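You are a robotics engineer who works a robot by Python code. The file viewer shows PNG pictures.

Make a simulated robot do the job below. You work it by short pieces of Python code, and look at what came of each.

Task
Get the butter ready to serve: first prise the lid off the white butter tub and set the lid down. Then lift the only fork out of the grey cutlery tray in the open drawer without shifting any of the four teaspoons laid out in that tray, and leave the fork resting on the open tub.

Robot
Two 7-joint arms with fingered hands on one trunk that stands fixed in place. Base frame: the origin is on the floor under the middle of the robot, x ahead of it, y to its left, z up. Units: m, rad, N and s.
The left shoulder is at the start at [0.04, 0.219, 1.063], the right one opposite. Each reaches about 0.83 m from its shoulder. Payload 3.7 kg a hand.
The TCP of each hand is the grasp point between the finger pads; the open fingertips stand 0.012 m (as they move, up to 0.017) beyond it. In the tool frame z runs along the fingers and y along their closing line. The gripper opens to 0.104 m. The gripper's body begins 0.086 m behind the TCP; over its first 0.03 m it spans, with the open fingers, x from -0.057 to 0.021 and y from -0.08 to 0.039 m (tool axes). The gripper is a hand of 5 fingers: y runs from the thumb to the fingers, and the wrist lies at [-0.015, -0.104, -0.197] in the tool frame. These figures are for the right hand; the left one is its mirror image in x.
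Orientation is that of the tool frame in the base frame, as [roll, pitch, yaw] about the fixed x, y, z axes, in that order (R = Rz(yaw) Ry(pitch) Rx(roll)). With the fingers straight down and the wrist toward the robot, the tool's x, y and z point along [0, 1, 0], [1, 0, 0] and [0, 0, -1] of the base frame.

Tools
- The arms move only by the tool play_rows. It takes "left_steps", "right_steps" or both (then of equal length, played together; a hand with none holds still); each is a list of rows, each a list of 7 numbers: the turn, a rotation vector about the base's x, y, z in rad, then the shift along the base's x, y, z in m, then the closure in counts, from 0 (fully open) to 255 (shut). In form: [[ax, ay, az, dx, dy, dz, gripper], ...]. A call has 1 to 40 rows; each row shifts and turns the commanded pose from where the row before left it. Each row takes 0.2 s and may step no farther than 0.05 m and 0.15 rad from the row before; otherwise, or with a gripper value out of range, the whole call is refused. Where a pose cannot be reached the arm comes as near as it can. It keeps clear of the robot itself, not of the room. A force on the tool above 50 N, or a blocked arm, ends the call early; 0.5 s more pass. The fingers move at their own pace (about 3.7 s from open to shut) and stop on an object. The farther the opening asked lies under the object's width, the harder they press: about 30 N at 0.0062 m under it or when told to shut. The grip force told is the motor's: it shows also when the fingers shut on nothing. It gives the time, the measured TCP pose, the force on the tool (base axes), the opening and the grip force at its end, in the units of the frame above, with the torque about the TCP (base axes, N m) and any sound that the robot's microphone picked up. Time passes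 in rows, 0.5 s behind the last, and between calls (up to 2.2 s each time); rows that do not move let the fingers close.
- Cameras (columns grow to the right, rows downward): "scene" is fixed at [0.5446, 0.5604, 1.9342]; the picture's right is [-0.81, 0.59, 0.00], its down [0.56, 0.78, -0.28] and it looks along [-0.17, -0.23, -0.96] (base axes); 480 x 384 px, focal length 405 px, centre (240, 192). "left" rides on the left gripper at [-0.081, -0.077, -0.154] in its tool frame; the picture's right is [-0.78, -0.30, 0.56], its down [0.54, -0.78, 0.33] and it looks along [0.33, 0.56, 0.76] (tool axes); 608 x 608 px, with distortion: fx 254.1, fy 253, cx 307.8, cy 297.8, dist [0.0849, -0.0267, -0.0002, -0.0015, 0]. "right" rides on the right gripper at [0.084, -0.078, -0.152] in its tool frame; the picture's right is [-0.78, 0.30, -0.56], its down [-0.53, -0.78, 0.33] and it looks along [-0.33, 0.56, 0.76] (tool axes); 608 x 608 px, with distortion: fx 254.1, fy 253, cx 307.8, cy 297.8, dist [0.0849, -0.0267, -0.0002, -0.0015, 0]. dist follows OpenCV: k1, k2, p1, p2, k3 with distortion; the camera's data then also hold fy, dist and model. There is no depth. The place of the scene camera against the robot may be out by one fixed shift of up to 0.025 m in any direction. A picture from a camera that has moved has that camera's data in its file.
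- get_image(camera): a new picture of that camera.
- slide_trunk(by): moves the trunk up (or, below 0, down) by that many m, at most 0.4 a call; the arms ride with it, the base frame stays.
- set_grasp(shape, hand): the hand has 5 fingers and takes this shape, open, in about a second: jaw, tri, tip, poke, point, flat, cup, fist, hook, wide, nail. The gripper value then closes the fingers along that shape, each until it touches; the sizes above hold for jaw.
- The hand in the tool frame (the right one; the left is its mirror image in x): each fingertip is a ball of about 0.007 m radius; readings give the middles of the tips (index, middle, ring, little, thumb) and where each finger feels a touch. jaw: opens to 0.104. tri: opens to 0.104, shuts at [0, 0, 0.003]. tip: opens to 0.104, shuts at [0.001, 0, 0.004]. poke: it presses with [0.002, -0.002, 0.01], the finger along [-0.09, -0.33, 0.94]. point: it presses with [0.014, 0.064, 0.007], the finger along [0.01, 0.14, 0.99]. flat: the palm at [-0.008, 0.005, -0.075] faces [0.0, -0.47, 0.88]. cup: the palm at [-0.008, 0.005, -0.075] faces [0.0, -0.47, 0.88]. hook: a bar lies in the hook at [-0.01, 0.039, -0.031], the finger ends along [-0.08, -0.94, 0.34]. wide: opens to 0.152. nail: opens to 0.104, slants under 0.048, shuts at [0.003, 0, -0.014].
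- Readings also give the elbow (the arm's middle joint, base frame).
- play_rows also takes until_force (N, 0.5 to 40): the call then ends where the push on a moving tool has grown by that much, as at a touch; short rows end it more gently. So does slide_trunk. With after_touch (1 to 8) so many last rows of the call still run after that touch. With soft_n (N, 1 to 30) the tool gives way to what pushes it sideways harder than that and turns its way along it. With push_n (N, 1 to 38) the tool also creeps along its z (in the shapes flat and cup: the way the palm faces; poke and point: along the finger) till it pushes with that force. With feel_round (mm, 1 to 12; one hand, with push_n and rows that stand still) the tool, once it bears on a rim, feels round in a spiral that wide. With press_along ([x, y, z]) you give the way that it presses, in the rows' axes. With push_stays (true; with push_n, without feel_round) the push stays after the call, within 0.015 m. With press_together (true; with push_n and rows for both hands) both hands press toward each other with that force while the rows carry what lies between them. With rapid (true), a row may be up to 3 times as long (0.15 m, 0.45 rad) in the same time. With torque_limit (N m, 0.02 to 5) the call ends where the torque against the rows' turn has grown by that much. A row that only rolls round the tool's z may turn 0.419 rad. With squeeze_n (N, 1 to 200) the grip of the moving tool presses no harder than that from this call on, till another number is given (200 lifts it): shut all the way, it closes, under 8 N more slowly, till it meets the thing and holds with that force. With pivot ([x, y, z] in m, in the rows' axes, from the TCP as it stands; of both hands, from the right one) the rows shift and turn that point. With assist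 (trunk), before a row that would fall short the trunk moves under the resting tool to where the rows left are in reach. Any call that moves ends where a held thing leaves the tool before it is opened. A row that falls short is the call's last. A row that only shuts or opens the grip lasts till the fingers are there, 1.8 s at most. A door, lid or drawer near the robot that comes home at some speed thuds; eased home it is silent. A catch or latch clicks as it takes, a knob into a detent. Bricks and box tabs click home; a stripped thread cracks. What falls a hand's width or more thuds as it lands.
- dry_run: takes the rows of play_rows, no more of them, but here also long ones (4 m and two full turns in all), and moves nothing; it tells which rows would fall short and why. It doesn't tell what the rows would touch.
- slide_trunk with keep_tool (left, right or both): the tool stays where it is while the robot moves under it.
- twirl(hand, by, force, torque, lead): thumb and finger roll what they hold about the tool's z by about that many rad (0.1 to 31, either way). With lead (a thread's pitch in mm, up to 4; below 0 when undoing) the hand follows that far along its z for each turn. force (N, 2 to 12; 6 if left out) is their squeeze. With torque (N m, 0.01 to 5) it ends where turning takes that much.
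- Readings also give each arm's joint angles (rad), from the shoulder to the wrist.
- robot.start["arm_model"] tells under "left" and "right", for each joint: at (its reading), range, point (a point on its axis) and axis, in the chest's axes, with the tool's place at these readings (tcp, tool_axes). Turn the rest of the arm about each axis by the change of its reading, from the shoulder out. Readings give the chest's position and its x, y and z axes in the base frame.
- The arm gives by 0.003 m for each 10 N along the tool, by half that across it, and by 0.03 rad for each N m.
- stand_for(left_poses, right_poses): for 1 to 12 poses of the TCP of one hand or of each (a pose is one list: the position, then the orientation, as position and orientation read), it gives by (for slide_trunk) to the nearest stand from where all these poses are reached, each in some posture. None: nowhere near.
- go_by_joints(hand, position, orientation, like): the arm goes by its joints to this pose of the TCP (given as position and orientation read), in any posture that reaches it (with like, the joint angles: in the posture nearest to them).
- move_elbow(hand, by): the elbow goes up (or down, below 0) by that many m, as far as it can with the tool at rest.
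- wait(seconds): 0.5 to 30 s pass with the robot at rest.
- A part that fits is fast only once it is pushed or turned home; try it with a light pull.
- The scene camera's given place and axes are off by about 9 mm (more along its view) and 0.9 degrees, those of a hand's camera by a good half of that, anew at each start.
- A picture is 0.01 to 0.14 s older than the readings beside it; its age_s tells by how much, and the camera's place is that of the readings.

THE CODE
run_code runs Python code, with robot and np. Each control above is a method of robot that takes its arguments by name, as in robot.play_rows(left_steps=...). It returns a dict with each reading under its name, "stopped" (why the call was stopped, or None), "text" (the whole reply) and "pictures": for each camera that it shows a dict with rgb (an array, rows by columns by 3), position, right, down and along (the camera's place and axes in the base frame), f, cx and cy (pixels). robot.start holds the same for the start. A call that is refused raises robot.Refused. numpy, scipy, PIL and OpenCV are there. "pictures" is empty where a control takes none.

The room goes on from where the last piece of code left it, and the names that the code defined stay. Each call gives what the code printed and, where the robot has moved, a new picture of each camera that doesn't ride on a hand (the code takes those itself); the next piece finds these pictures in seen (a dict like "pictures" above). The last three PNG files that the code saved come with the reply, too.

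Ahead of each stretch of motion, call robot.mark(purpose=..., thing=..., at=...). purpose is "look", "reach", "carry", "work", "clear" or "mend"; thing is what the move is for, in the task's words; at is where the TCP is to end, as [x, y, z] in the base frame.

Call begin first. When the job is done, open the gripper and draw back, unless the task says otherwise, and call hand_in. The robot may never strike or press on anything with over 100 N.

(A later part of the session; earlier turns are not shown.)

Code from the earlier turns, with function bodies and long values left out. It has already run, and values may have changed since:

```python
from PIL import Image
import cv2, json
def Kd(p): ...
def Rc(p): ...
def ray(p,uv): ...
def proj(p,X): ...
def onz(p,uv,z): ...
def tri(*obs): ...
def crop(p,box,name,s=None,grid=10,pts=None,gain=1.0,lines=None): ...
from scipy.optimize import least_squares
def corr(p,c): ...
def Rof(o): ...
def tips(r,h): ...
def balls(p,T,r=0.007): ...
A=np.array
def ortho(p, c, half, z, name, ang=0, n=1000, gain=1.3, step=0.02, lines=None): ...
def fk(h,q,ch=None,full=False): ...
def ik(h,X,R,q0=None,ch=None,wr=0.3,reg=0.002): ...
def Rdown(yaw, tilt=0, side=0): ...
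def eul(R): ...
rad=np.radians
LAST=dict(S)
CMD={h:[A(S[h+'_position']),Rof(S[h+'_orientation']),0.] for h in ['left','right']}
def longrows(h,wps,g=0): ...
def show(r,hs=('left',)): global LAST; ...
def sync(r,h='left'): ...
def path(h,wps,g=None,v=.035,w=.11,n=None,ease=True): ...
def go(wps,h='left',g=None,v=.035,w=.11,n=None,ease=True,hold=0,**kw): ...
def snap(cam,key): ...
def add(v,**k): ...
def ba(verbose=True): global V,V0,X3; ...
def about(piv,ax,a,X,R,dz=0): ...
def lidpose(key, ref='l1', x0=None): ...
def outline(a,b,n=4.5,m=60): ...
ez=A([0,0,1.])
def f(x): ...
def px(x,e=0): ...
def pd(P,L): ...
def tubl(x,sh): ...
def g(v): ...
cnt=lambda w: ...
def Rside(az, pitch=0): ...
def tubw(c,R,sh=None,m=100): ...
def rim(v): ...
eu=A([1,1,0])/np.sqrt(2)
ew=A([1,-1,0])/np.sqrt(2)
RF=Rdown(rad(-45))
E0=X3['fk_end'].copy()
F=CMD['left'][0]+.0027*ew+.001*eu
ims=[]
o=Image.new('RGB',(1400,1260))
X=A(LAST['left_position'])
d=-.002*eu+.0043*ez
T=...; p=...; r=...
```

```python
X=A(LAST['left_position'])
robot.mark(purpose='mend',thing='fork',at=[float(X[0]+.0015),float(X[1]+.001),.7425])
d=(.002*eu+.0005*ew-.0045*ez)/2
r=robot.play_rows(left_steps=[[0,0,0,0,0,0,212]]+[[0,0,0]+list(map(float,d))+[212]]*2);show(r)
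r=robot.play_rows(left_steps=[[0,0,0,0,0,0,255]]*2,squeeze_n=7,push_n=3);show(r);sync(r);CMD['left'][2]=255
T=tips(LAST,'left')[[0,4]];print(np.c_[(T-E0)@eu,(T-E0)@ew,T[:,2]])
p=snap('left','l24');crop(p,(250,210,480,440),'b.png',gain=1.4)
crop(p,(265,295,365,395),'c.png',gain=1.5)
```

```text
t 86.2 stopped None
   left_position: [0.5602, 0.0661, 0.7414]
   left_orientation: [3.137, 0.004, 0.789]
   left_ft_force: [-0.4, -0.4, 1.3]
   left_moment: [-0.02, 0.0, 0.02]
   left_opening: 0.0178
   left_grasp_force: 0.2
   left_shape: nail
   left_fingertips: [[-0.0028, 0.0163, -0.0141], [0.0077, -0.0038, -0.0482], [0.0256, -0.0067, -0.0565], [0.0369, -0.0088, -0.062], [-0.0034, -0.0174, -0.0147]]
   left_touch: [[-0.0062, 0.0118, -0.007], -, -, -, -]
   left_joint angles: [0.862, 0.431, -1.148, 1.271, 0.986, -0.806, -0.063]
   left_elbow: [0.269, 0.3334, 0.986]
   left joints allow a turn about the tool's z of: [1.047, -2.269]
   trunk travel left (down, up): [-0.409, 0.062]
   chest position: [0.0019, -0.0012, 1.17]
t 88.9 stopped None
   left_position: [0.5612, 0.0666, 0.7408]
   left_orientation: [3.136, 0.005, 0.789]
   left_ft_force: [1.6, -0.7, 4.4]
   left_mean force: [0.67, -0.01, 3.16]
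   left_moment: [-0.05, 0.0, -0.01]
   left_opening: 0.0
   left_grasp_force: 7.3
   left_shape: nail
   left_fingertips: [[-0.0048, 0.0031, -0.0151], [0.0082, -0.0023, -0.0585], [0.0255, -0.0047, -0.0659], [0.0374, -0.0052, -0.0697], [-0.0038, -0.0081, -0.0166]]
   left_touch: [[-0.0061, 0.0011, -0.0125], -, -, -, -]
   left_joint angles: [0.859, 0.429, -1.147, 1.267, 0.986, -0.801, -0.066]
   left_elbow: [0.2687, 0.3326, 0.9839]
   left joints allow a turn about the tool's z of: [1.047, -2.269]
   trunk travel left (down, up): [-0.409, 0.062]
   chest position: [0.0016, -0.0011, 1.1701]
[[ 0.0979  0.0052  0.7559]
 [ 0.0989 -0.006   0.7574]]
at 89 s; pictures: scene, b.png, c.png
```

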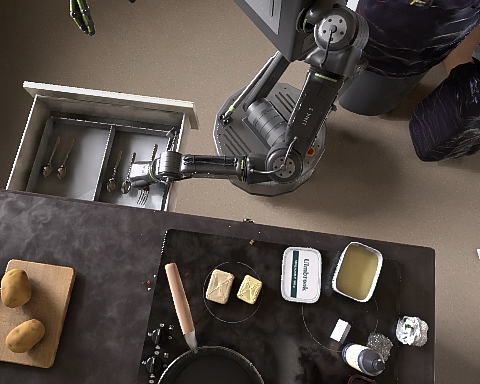

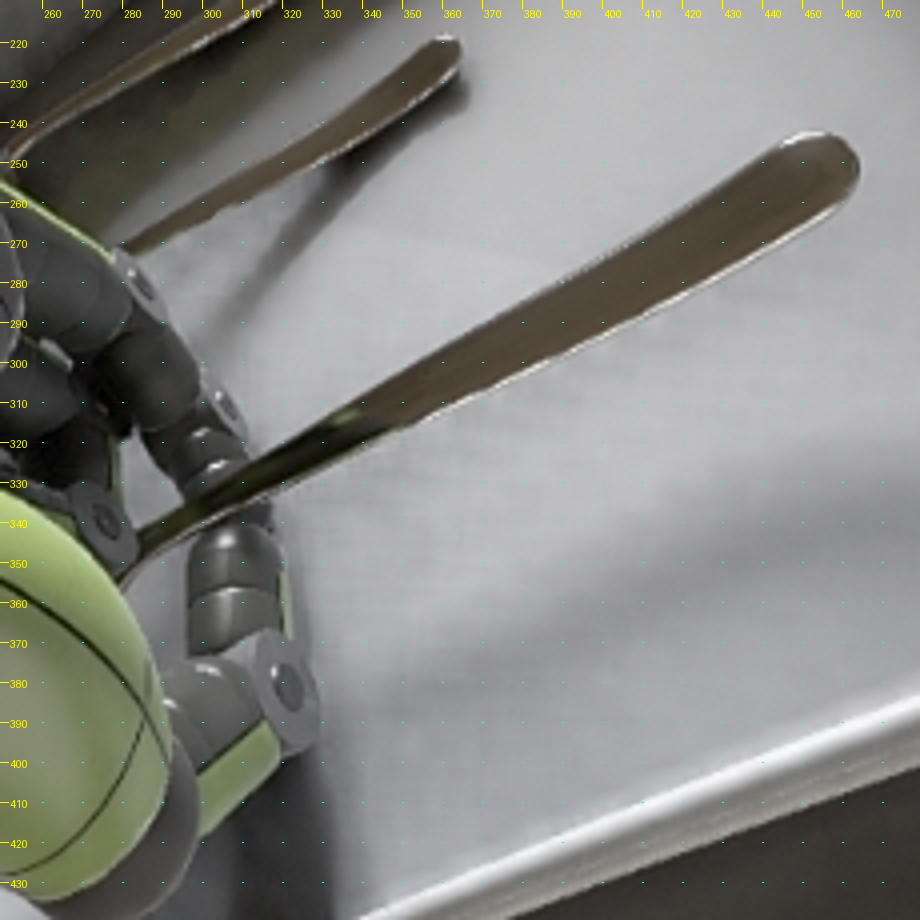

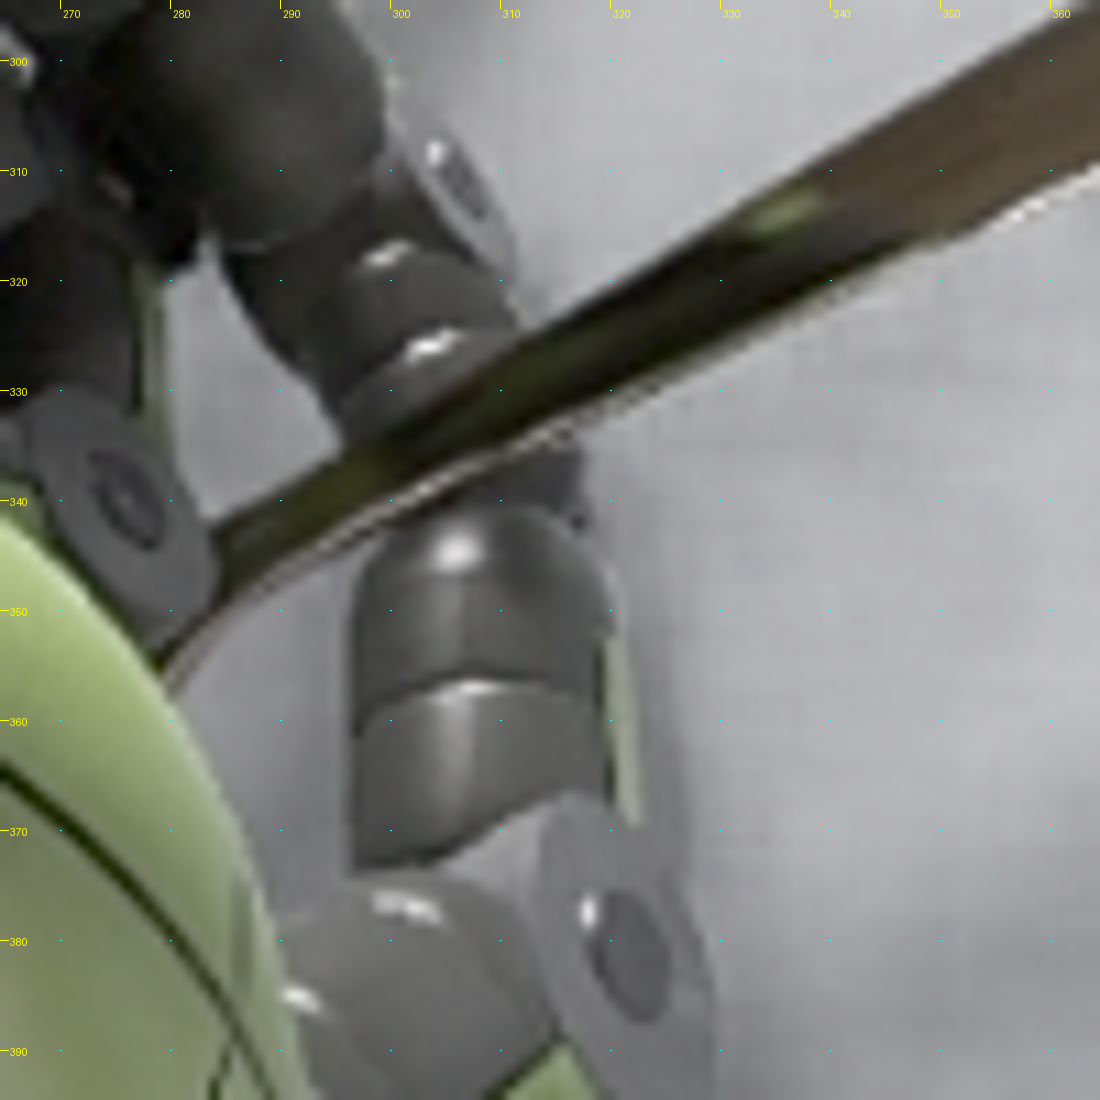

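```python
X=A(LAST['left_position'])
d=(.008*eu+.0004*ew+.0056*ez)
robot.mark(purpose='mend',thing='fork',at=list(map(float,X+d)))
r=robot.play_rows(left_steps=[[0,0,0,0,0,.001,212],[0,0,0,0,0,0,212]]+[[0,0,0]+list(map(float,(d-.001*ez)/2))+[212]]*2);show(r);sync(r);CMD['left'][2]=212
p=snap('left','l25');q=snap('right','r25')
T=tips(LAST,'left')[[0,4]];print(np.c_[(T-E0)@eu,(T-E0)@ew,T[:,2]])
crop(p,(250,210,480,440),'b.png',gain=1.4)
ims=[]
for k in ['l21','l23','l25','r25']:
    im=ortho(V[k],E0+.08*eu,.09,.76,None,rad(45),step=.01,n=1260,gain=1.3).crop((455,0,805,1260));ims.append(im)
    c=V[k]['position']-E0;print(k,c@eu,c@ew,V[k]['position'][2])
o=Image.new('RGB',(1400,1260))
for i,im in enumerate(ims): o.paste(im,(350*i,0))
o.save('a.png')
# hand height against the first pinch, from the far, static part of the pictures
def rel_shift(k,ref='l21'):
    g0=cv2.cvtColor(V[ref]['rgb'],cv2.COLOR_RGB2GRAY);g1=cv2.cvtColor(V[k]['rgb'],cv2.COLOR_RGB2GRAY)
    cl=cv2.createCLAHE(3,(8,8));g0=cl.apply(g0);g1=cl.apply(g1)
    W=A([X3['sp_end'],X3['divf']]);u=proj(V[ref],W).astype('f4').reshape(-1,1,2)
    u1,st,_=cv2.calcOpticalFlowPyrLK(g0,g1,u,None,winSize=(25,25),maxLevel=2)
    return (u1-u)[:,0]
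for k in ['l22','l23','l24','l25']: print(k,rel_shift(k).ravel())
```

```text
t 90.5 stopped None
   left_position: [0.5655, 0.0725, 0.7444]
   left_orientation: [3.14, 0.006, 0.788]
   left_ft_force: [0.2, -0.1, -0.9]
   left_moment: [0.03, 0.01, -0.01]
   left_opening: 0.0212
   left_grasp_force: 0.0
   left_shape: nail
   left_fingertips: [[-0.0024, 0.0179, -0.0132], [0.009, -0.0031, -0.0468], [0.0257, -0.0075, -0.0566], [0.0371, -0.0082, -0.0631], [-0.0026, -0.0181, -0.0152]]
   left_joint angles: [0.871, 0.435, -1.141, 1.251, 1.012, -0.81, -0.094]
   left_elbow: [0.2692, 0.3356, 0.9845]
   left joints allow a turn about the tool's z of: [0.873, -2.269]
   trunk travel left (down, up): [-0.409, 0.062]
   chest position: [0.0021, -0.001, 1.17]
[[ 0.1075  0.019   0.7576]
 [ 0.1073 -0.017   0.7596]]
l21 0.02462203138713076 -0.07140532788021982 0.893578775463266
l23 0.02299669088170653 -0.07317373778651169 0.8980791654888901
l25 0.034090224117536795 -0.07268098053163204 0.8970674600324015
r25 -0.20634948861854177 0.023281205505351156 1.3449983226490705
l22 [-1.9621  4.6643 -2.6957  8.6943]
l23 [-0.5704  5.2958 -1.6113 10.6933]
l24 [-1.2534  0.5801 -1.1427  0.0117]
l25 [ 47.8814 -15.7286  11.0406  -7.4381]
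at 91 s; pictures: scene, b.png, a.png
```

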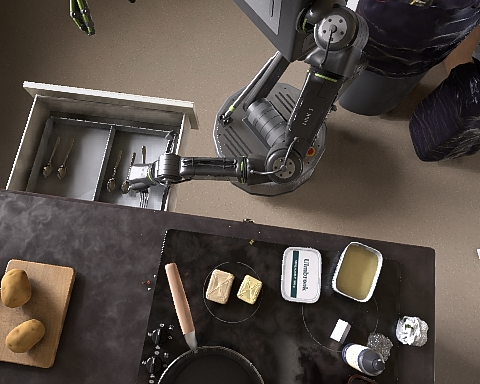

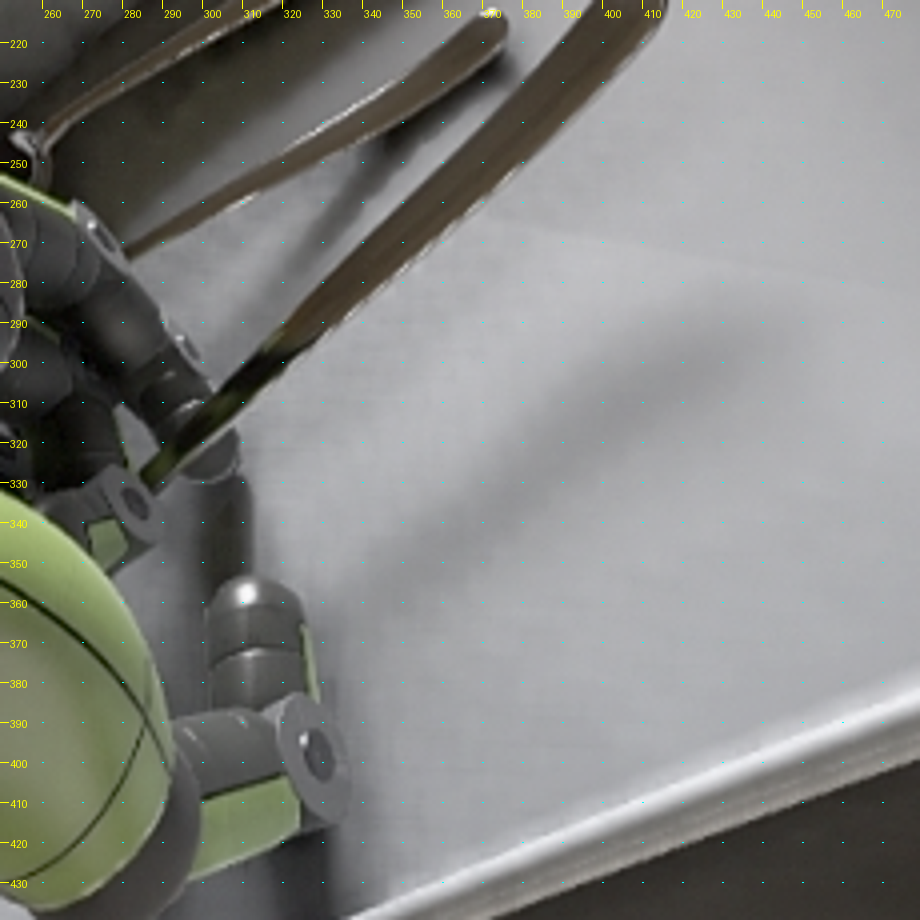

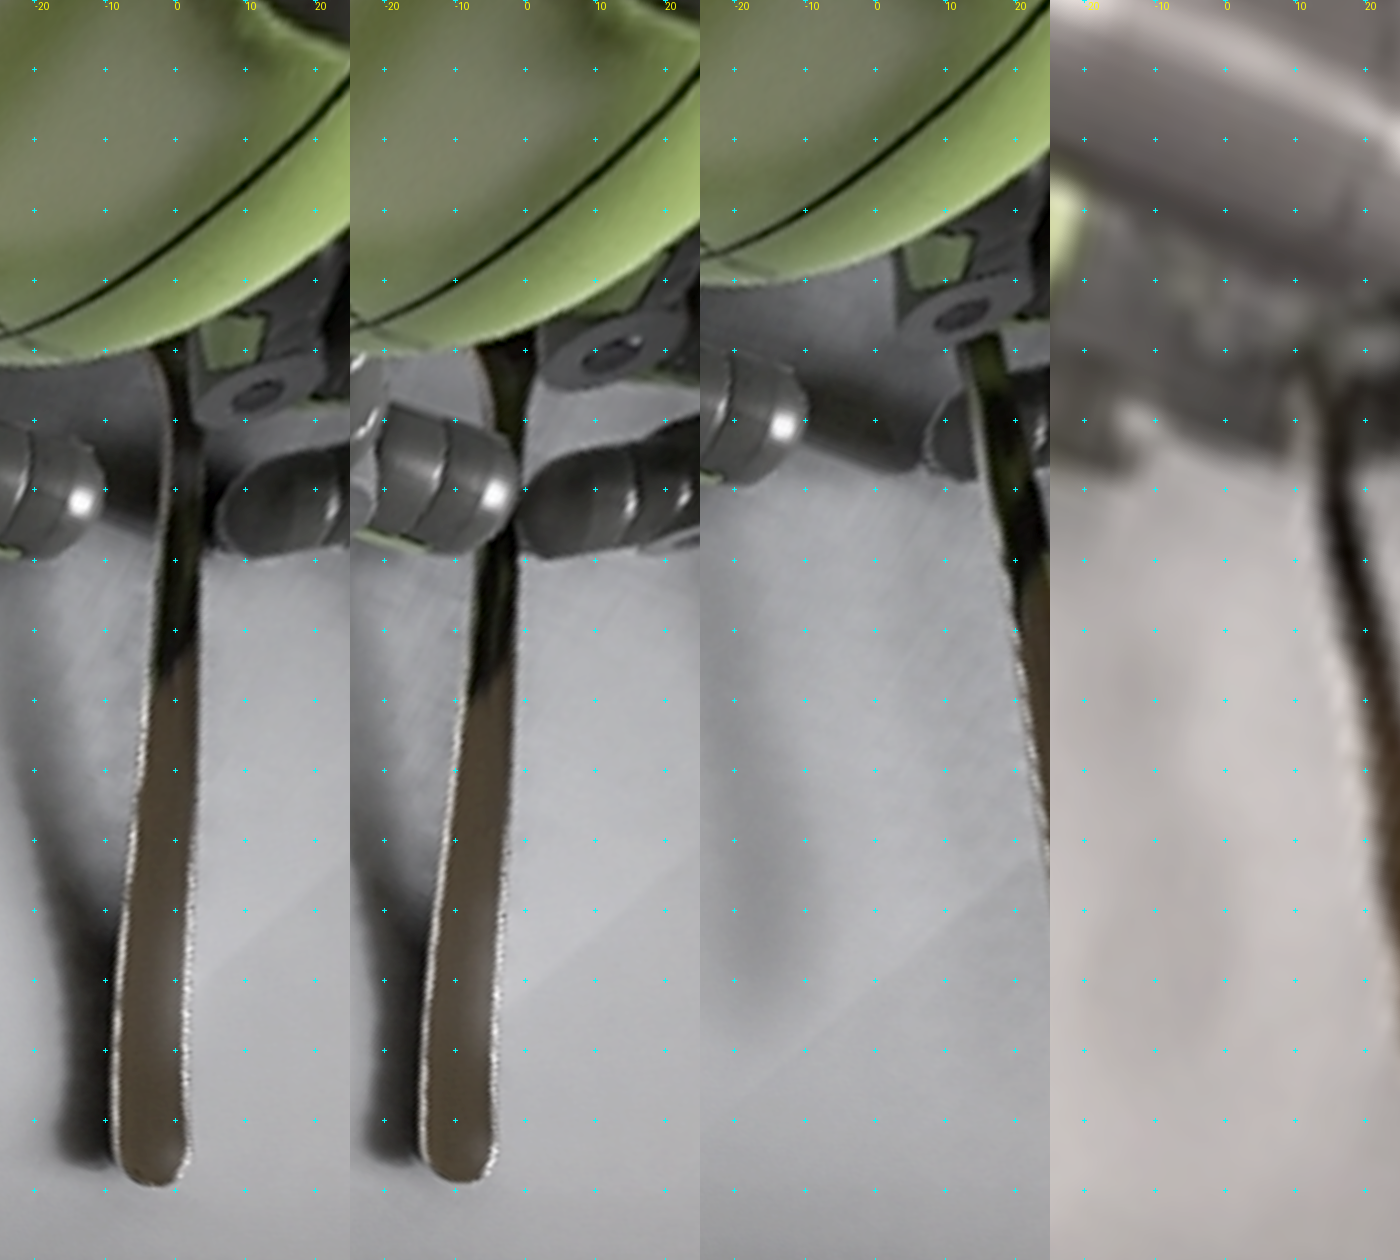

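```python
p=snap('left','l26');q=snap('right','r26');s_=snap('scene','s26')
crop(p,(200,120,520,440),'a.png',gain=1.4,grid=20)
ims=[]
for k in ['r21','r26','s26']:
    ims.append(ortho(V[k],E0+.1*eu,.13,.76,None,rad(45),step=.01,n=1040,gain=1.3).crop((360,0,840,1040)))
o=Image.new('RGB',(1440,1040))
for i,im in enumerate(ims): o.paste(im,(480*i,0))
o.save('b.png')
crop(q,(220,290,340,410),'c.png',gain=1.3)
```

```text
at 93 s; pictures: a.png, b.png, c.png
```

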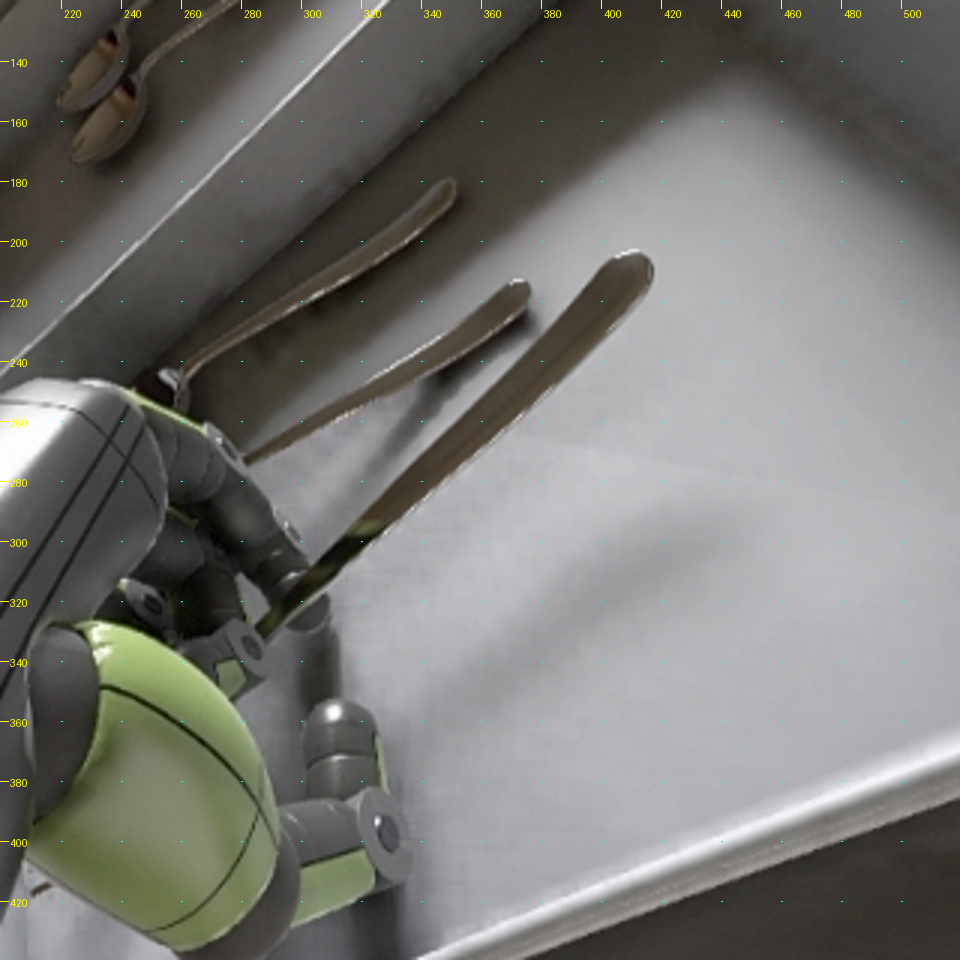

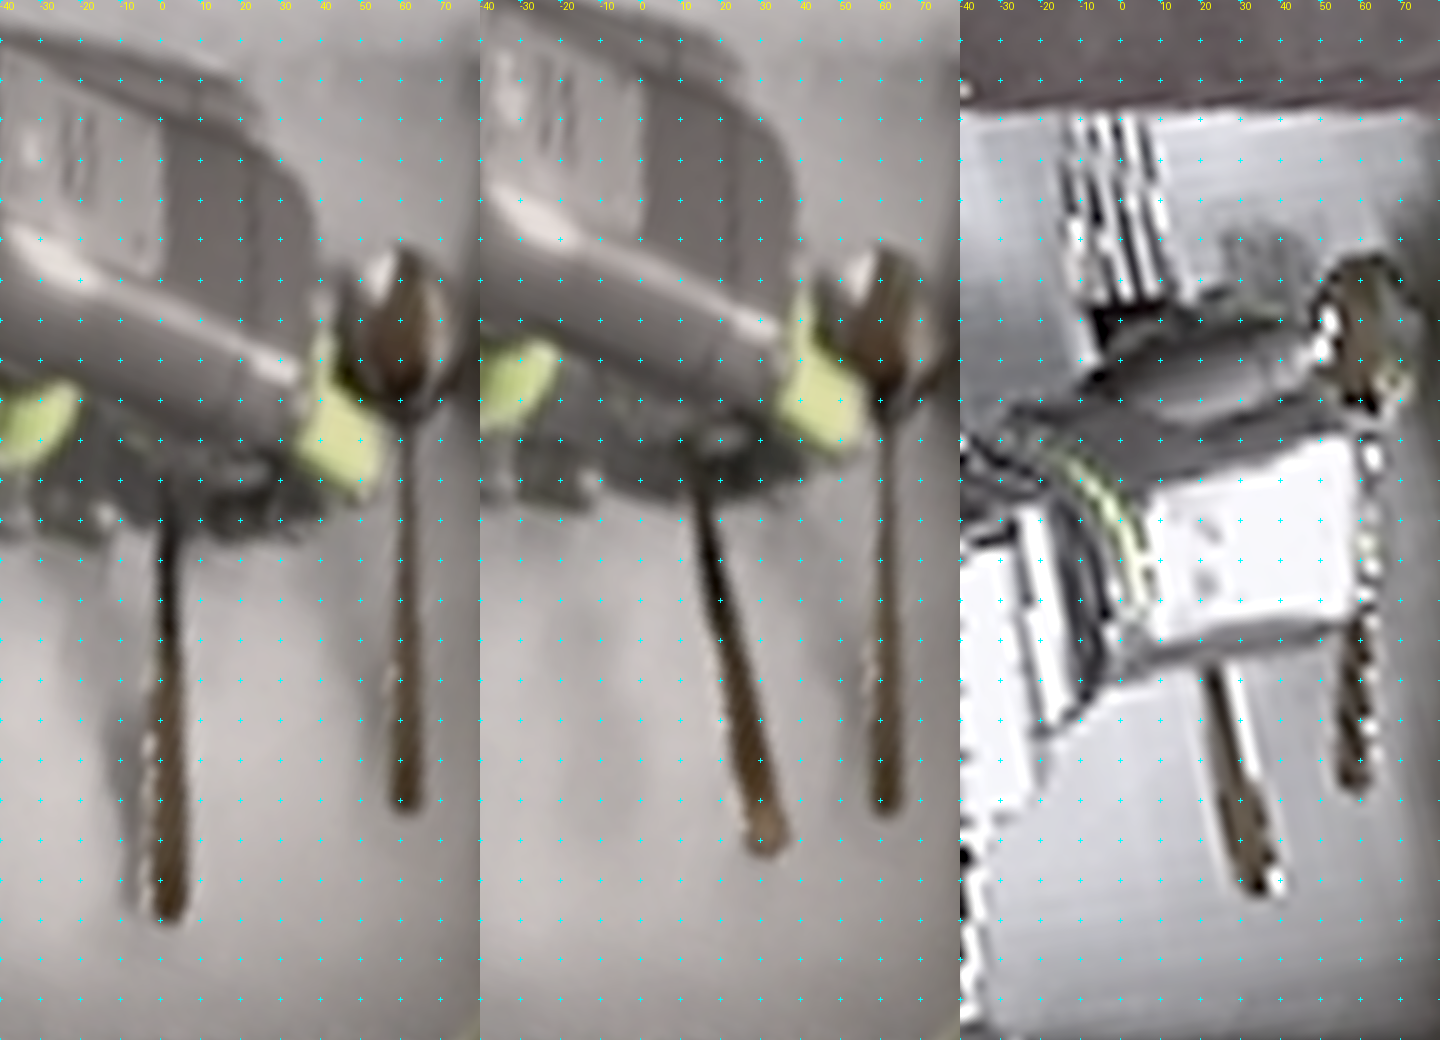

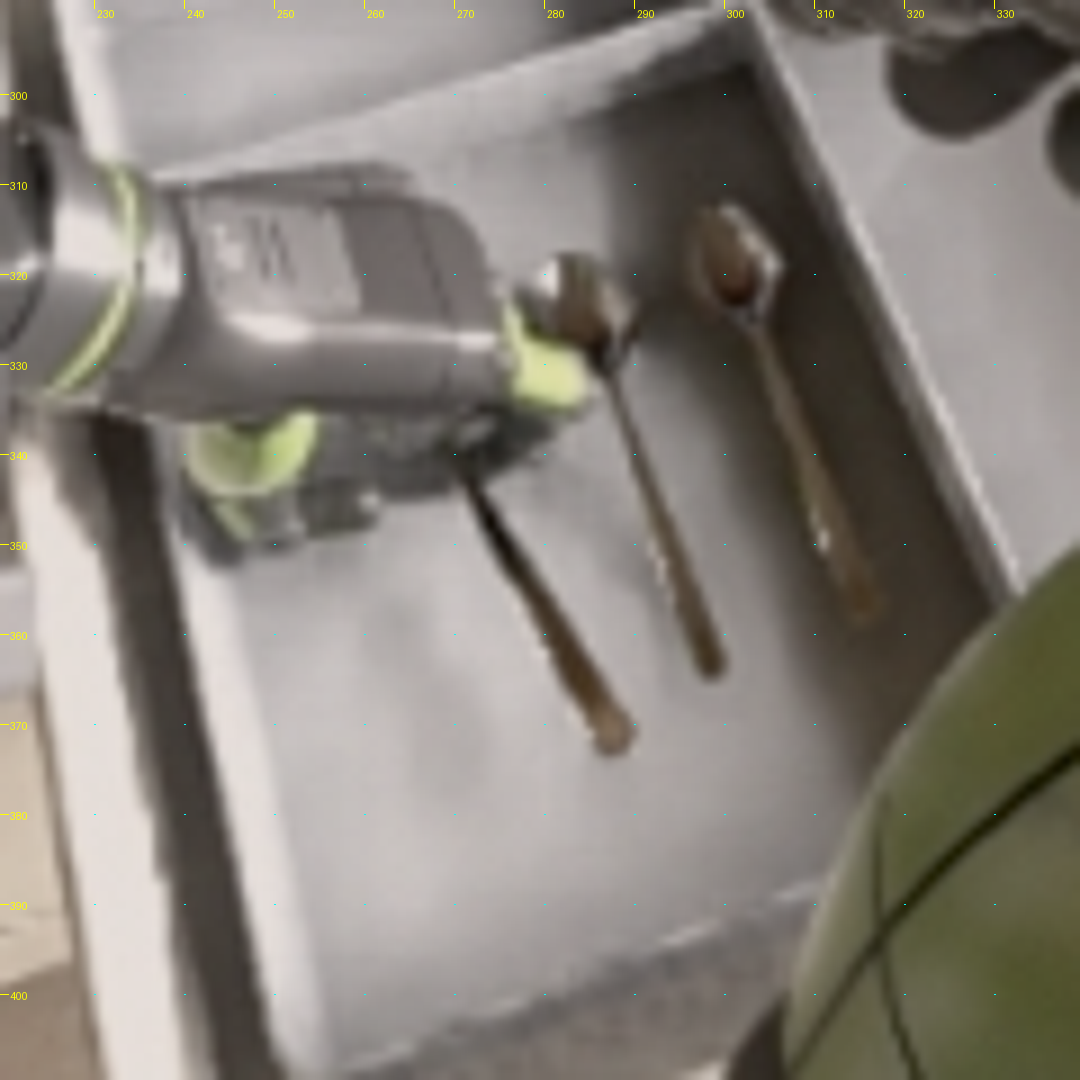

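```python
sync(LAST);X=CMD['left'][0].copy();R=CMD['left'][1]
print((X3['divx']-E0)@eu)
T1=X+.008*eu-.007*ew;T2=X+.024*eu-.007*ew
robot.mark(purpose='mend',thing='fork',at=list(map(float,T2)))
r=go([(T1,R),(T2,R)],v=.004)
T=tips(LAST,'left')[[0,4]];print(np.c_[(T-E0)@eu,(T-E0)@ew,T[:,2]])
def look3(n):
    p=snap('left','l%d'%n);q=snap('right','r%d'%n);s_=snap('scene','s%d'%n)
    crop(p,(190,160,510,480),'a.png',gain=1.4,grid=20)
    ims=[]
    for k in ['l%d'%n,'r%d'%n,'s%d'%n]:
        ims.append(ortho(V[k],E0+.1*eu,.13,.76,None,rad(45),step=.01,n=1040,gain=1.3).crop((360,0,840,1040)))
    o=Image.new('RGB',(1440,1040))
    for i,im in enumerate(ims): o.paste(im,(480*i,0))
    o.save('b.png')
    crop(p,(265,295,365,395),'c.png',gain=1.5,s=8)
look3(27)
```

```text
0.22353948850708388
t 95.3 stopped None
   left_position: [0.5765, 0.0959, 0.744]
   left_orientation: [3.14, 0.006, 0.788]
   left_ft_force: [-0.6, 0.0, 0.3]
   left_moment: [-0.02, 0.02, 0.03]
   left_opening: 0.0201
   left_grasp_force: 0.1
   left_shape: nail
   left_fingertips: [[-0.0017, 0.0172, -0.013], [0.009, -0.0031, -0.0468], [0.0257, -0.0075, -0.0566], [0.0364, -0.0084, -0.0623], [-0.003, -0.0164, -0.0155]]
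   left_joint angles: [0.881, 0.452, -1.122, 1.197, 1.087, -0.799, -0.192]
   left_elbow: [0.2716, 0.34, 0.9944]
   left joints allow a turn about the tool's z of: [0.873, -2.269]
   trunk travel left (down, up): [-0.409, 0.062]
   chest position: [0.002, -0.001, 1.17]
[[ 0.1326  0.0095  0.757 ]
 [ 0.1312 -0.0241  0.7595]]
at 96 s; pictures: scene, a.png, b.png, c.png
```

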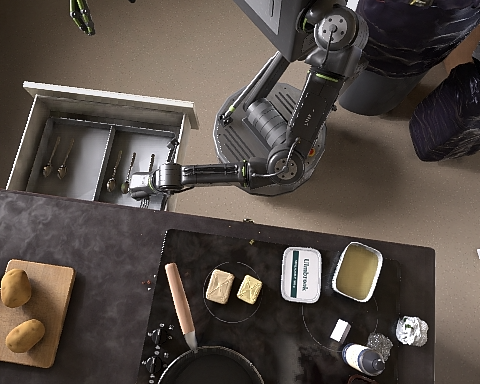

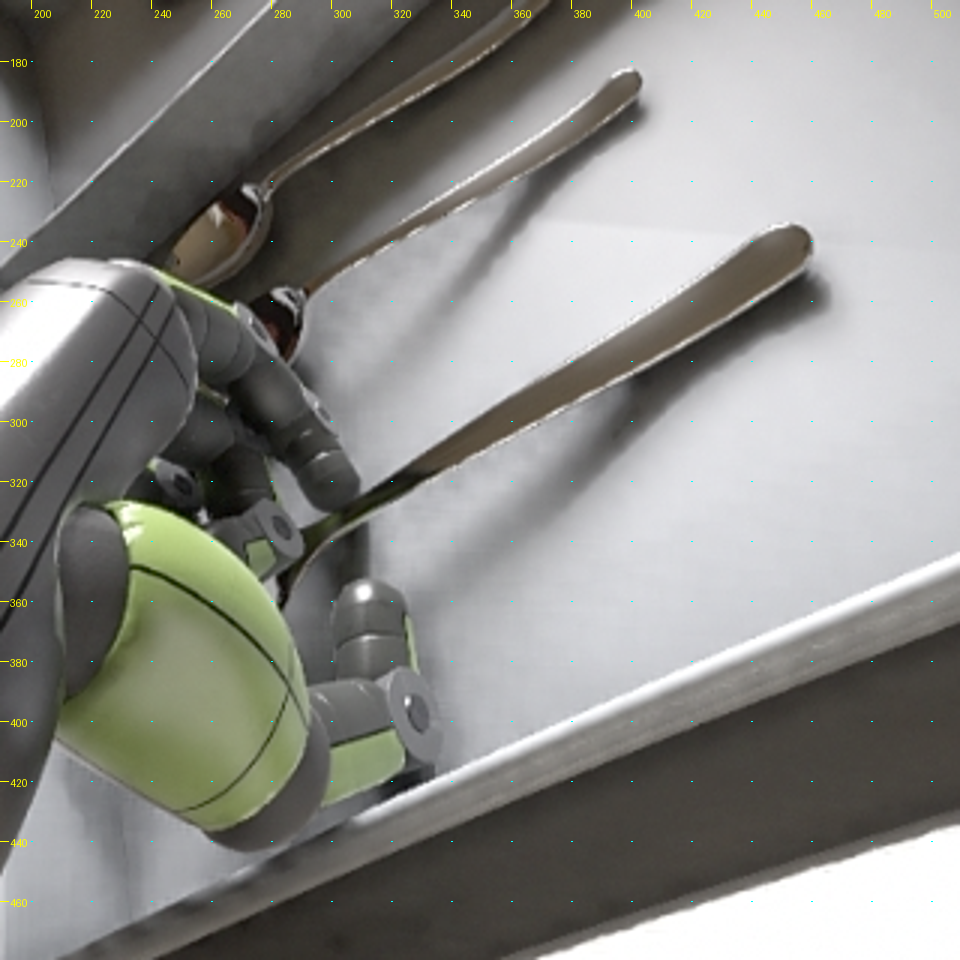

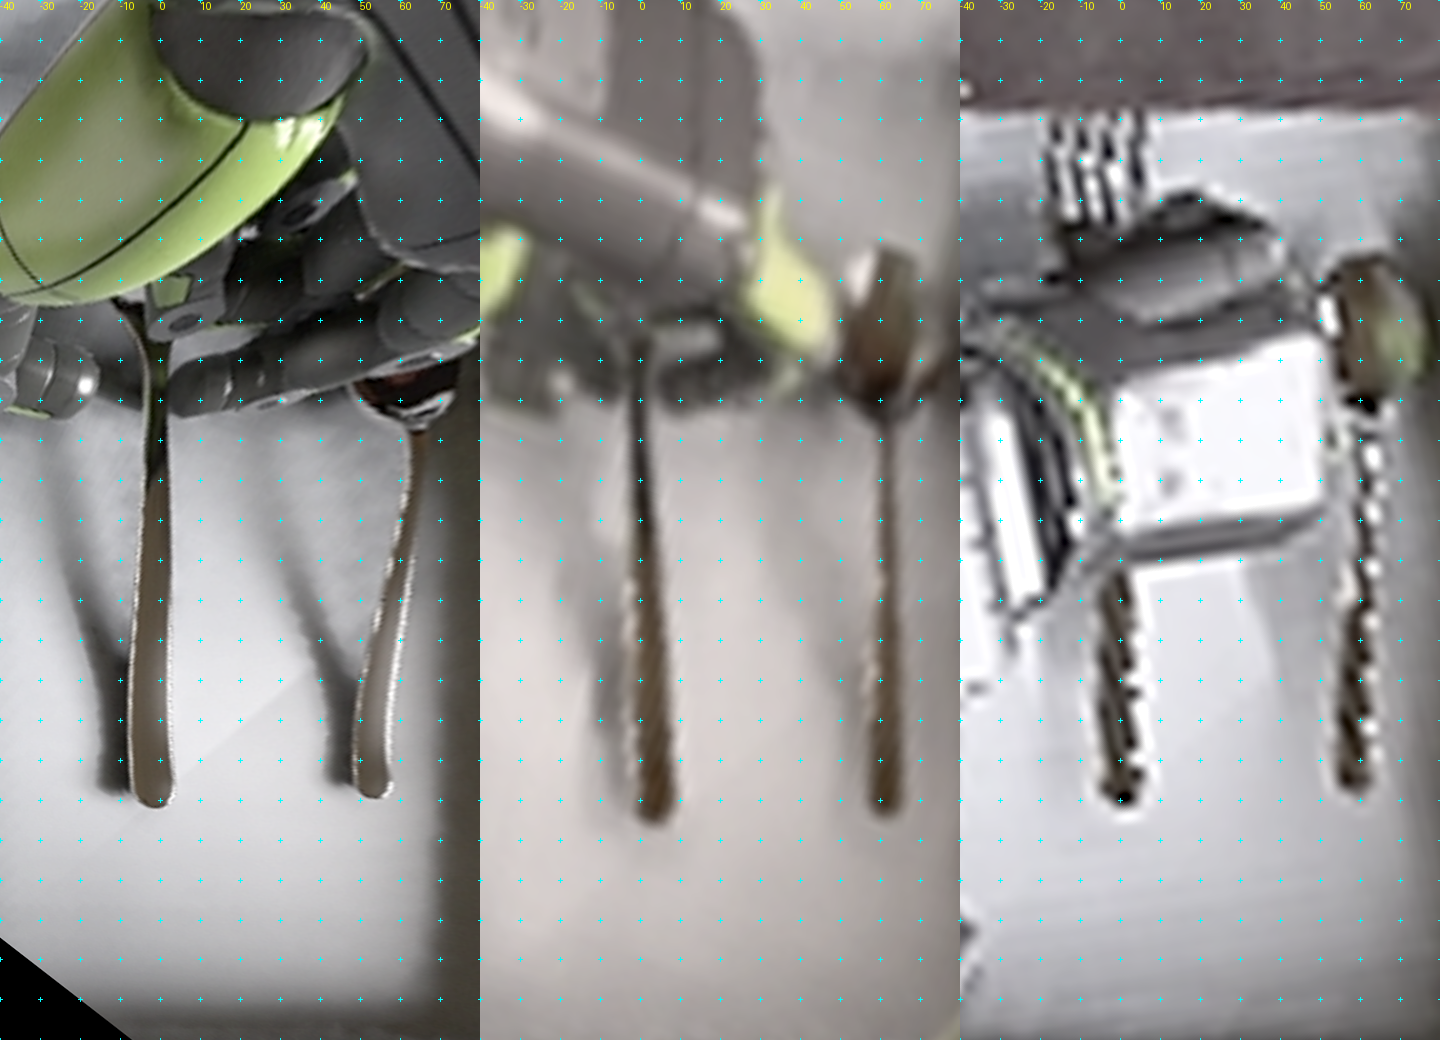

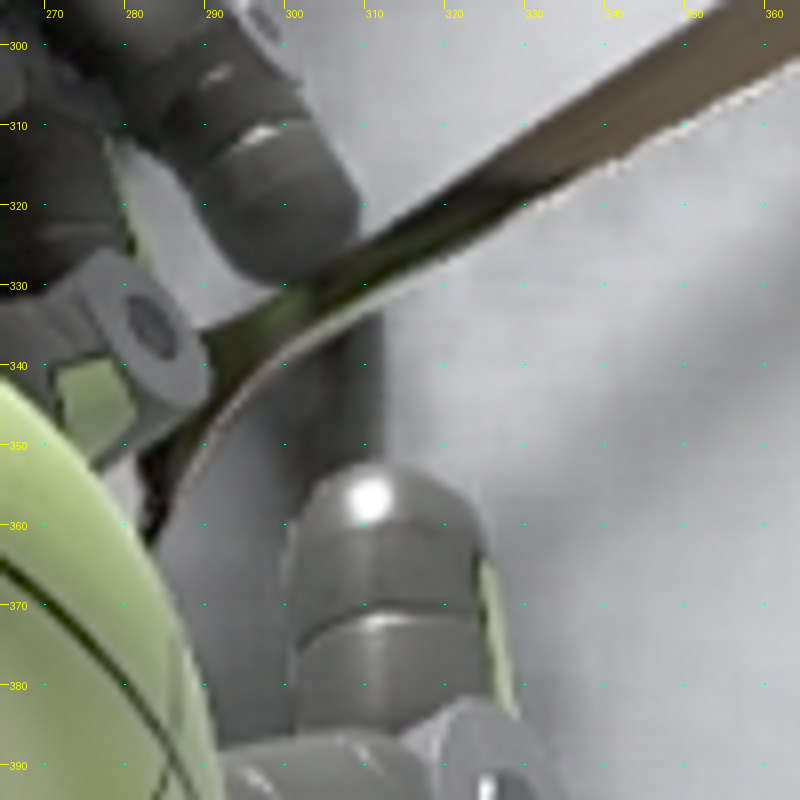

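```python
cl=cv2.createCLAHE(3,(6,6));sift=cv2.SIFT_create(contrastThreshold=.02)
mask=np.full((608,608),255,np.uint8)
cv2.fillPoly(mask,[A([(0,340),(200,235),(280,245),(310,300),(470,215),(480,290),(350,360),(345,425),(280,460),(200,470),(130,608),(0,608)])],0)
def feats(k): return sift.detectAndCompute(cl.apply(cv2.cvtColor(V[k]['rgb'],cv2.COLOR_RGB2GRAY)),mask)
def match(a,b):
    m=cv2.BFMatcher().knnMatch(a[1],b[1],k=2);return {x.queryIdx:b[0][x.trainIdx].pt for x,y in m if x.distance<.7*y.distance}
fa=feats('l21');m0=match(fa,feats('l20'));PT={}
for i,uv in m0.items():
    X,e=tri((V['l21'],fa[0][i].pt),(V['l20'],uv));dd=(X-V['l21']['position'])@V['l21']['along']
    if e[0]<.0015 and .1<dd<1.5:
        o,v=ray(V['l21'],fa[0][i].pt);PT[i]=o+v*((X-o)@v)
def tcp_from_pic(k):
    m=match(fa,feats(k));I=[i for i in m if i in PT]
    W=A([PT[i] for i in I]);U=A([m[i] for i in I])
    s=least_squares(lambda c:np.r_[(proj(corr(V[k],c),W)-U).ravel()/.4,c/([.004]*3+[.003]*3)],np.zeros(6),loss='cauchy',f_scale=2,x_scale=.001)
    p=corr(V[k],s.x);o,v=ray(p,(306,341.5));X=o+v*.172
    return len(I),A([(X-E0)@eu,(X-E0)@ew,X[2]]),round(float(np.median(abs(s.fun)))*.4,2)
for k in ['l21','l22','l23','l24','l26','l27']: print(k,tcp_from_pic(k))
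```

```text
l21 (11, array([0.0997, 0.0004, 0.7565]), 0.0)
l22 (5, array([ 0.097 , -0.0001,  0.7607]), 0.1)
l23 (8, array([ 0.0981, -0.0023,  0.7611]), 0.17)
l24 (5, array([0.0982, 0.001 , 0.7557]), 0.23)
l26 (5, array([ 0.1072, -0.0015,  0.7581]), 0.07)
l27 (3, array([ 0.1319, -0.0068,  0.7589]), 0.18)
at 96 s; pictures: none, as the robot has not moved
```

```python
X=A(LAST['left_position'])
d=(.001*eu+.0058*ew+.0014*ez)
robot.mark(purpose='reach',thing='fork',at=list(map(float,X+d)))
r=robot.play_rows(left_steps=[[0,0,.012]+list(map(float,d/2))+[212]]*2+[[0,0,0,0,0,0,212]]+[[0,0,0,0,0,0,255]]*3,squeeze_n=6);show(r);sync(r);CMD['left'][2]=255
T=tips(LAST,'left')[[0,4]];print(np.c_[(T-E0)@eu,(T-E0)@ew,T[:,2]])
look3(28)
```

```text
t 98.5 stopped None
   left_position: [0.5827, 0.0906, 0.7457]
   left_orientation: [-3.141, 0.005, 0.814]
   left_ft_force: [-0.6, 0.5, 0.2]
   left_mean force: [0.25, -0.2, 0.24]
   left_moment: [-0.02, 0.01, -0.02]
   left_opening: 0.0027
   left_grasp_force: 6.5
   left_shape: nail
   left_fingertips: [[-0.0046, 0.0057, -0.014], [0.0081, -0.0036, -0.0557], [0.0253, -0.007, -0.0614], [0.0355, -0.0083, -0.0684], [-0.0029, -0.0118, -0.0163]]
   left_touch: [[-0.0035, 0.0011, -0.0145], -, -, -, [-0.0039, -0.0051, -0.0146]]
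   left_joint angles: [0.89, 0.435, -1.122, 1.182, 1.063, -0.805, -0.157]
   left_elbow: [0.273, 0.3359, 0.9912]
   left joints allow a turn about the tool's z of: [0.873, -2.094]
   trunk travel left (down, up): [-0.409, 0.062]
   chest position: [0.0021, -0.001, 1.17]
[[ 0.1304  0.0063  0.7597]
 [ 0.1316 -0.0113  0.762 ]]
at 99 s; pictures: scene, a.png, b.png, c.png
```

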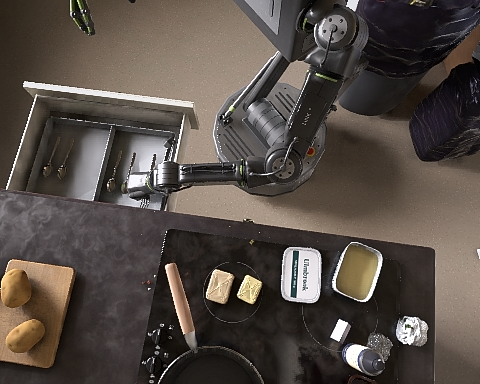

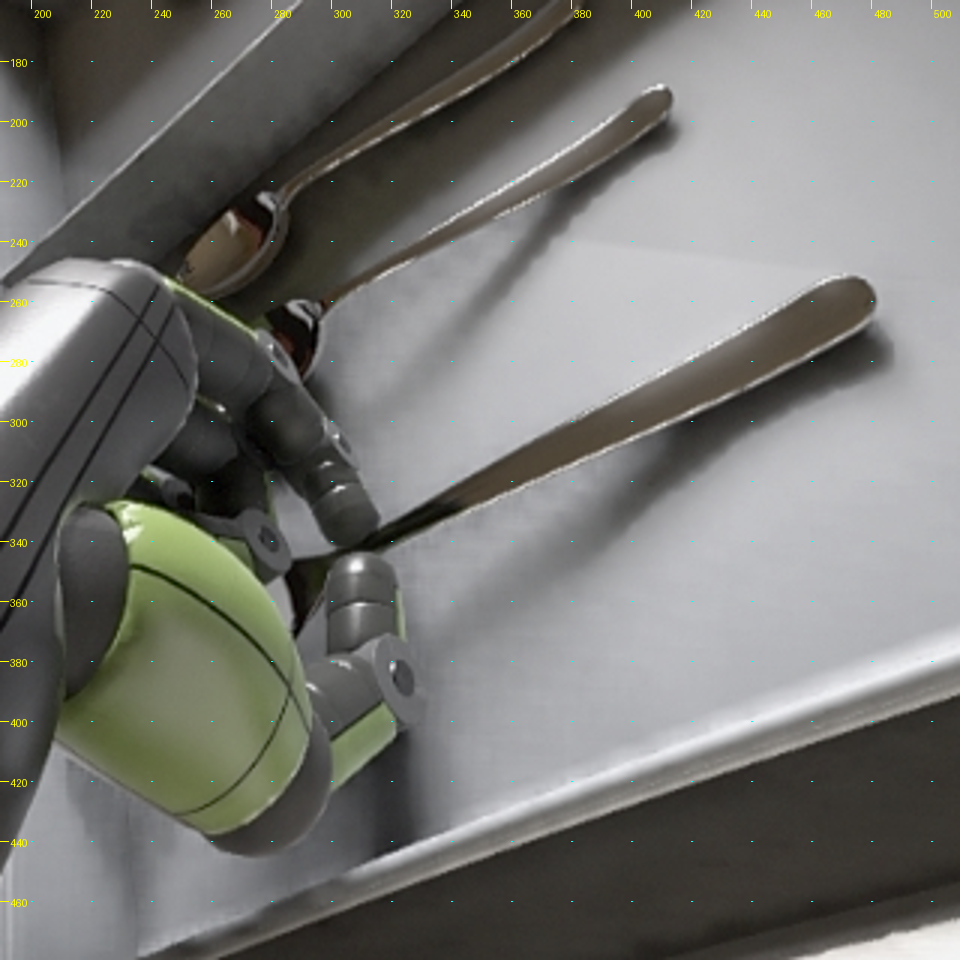

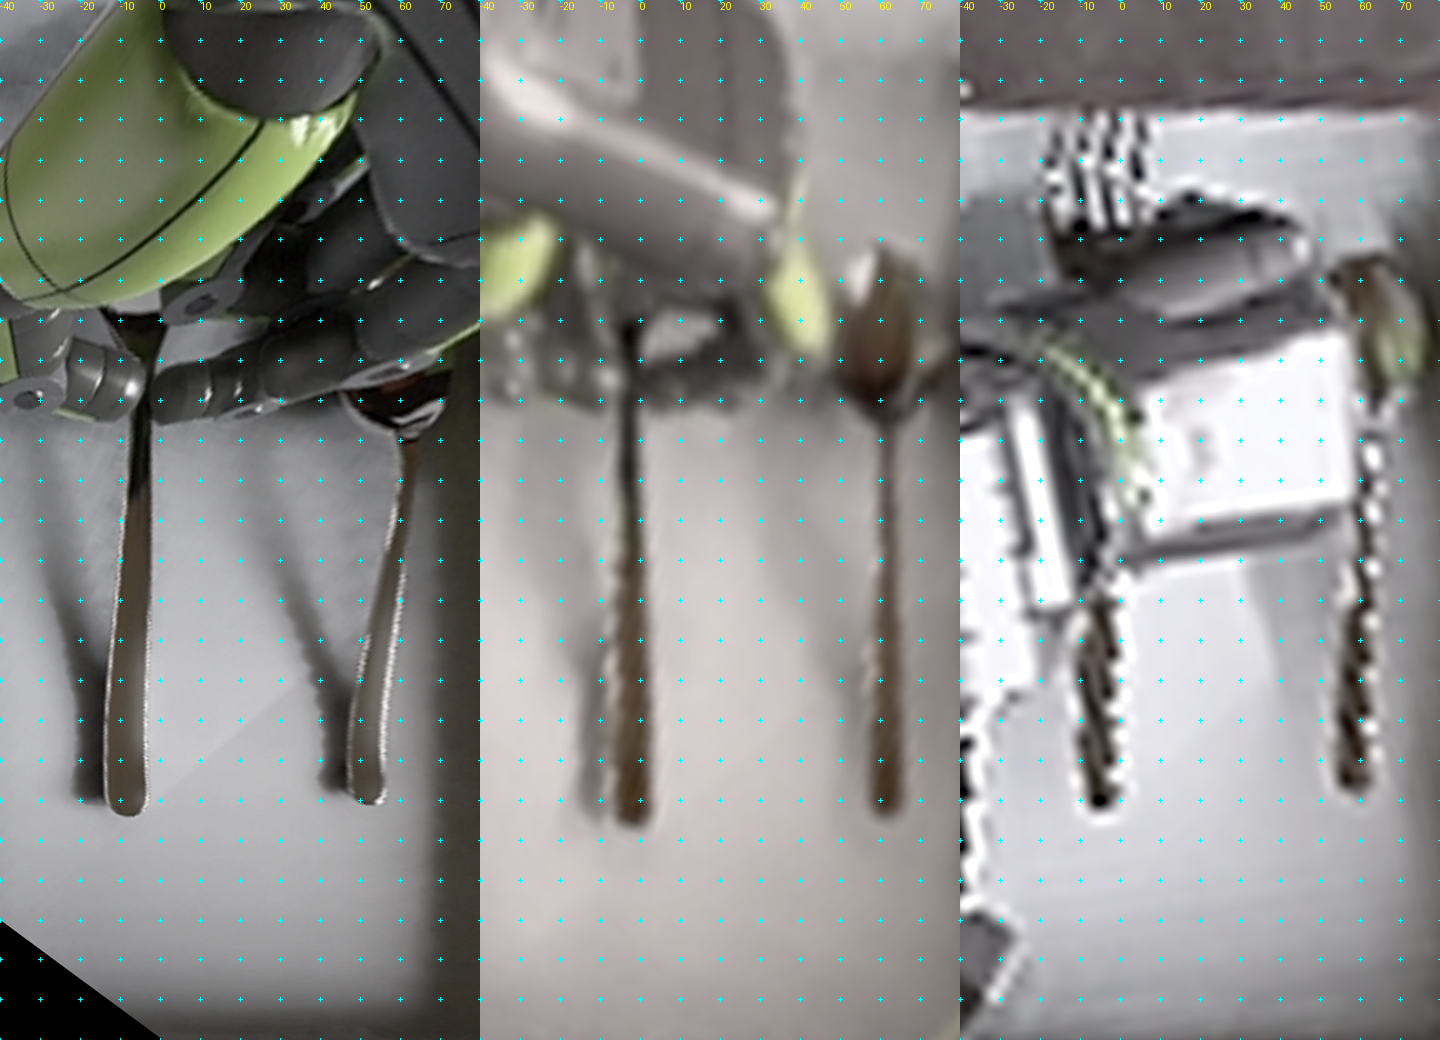

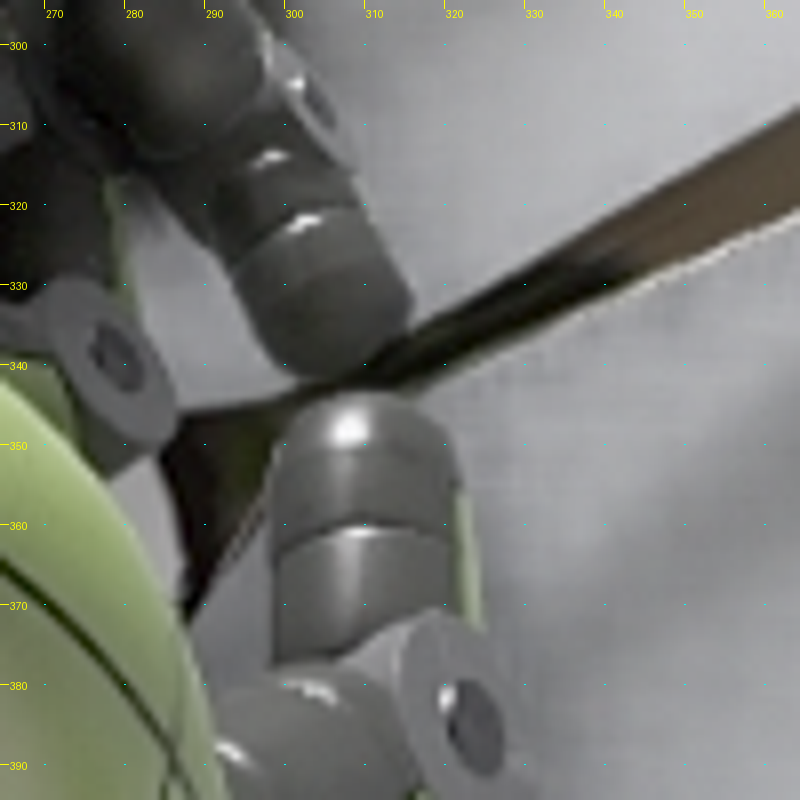

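```python
X,R,_=CMD['left'];XF=X.copy()
T1=X-.008*eu+.024*ez
robot.mark(purpose='carry',thing='fork',at=[.303,.646,.975])
r=go([(T1,R)],v=.007)
look3(29)
```

```text
t 100.7 stopped None
   left_position: [0.5767, 0.085, 0.7705]
   left_orientation: [-3.141, 0.005, 0.814]
   left_ft_force: [0.0, 0.3, -0.4]
   left_moment: [0.03, 0.01, -0.01]
   left_opening: 0.0
   left_grasp_force: 4.8
   left_shape: nail
   left_fingertips: [[-0.0035, 0.0055, -0.0131], [0.0081, -0.0026, -0.0566], [0.0249, -0.0045, -0.0648], [0.0359, -0.0058, -0.069], [-0.0032, -0.011, -0.0149]]
   left_touch: [[-0.0032, 0.0004, -0.0105], -, -, -, [-0.0044, -0.0064, -0.0083]]
   left_joint angles: [0.908, 0.457, -1.115, 1.272, 1.031, -0.86, -0.082]
   left_elbow: [0.276, 0.3413, 1.0015]
   left joints allow a turn about the tool's z of: [1.047, -2.269]
   trunk travel left (down, up): [-0.409, 0.062]
   chest position: [0.0021, -0.0011, 1.17]
at 101 s; pictures: scene, a.png, b.png, c.png
```

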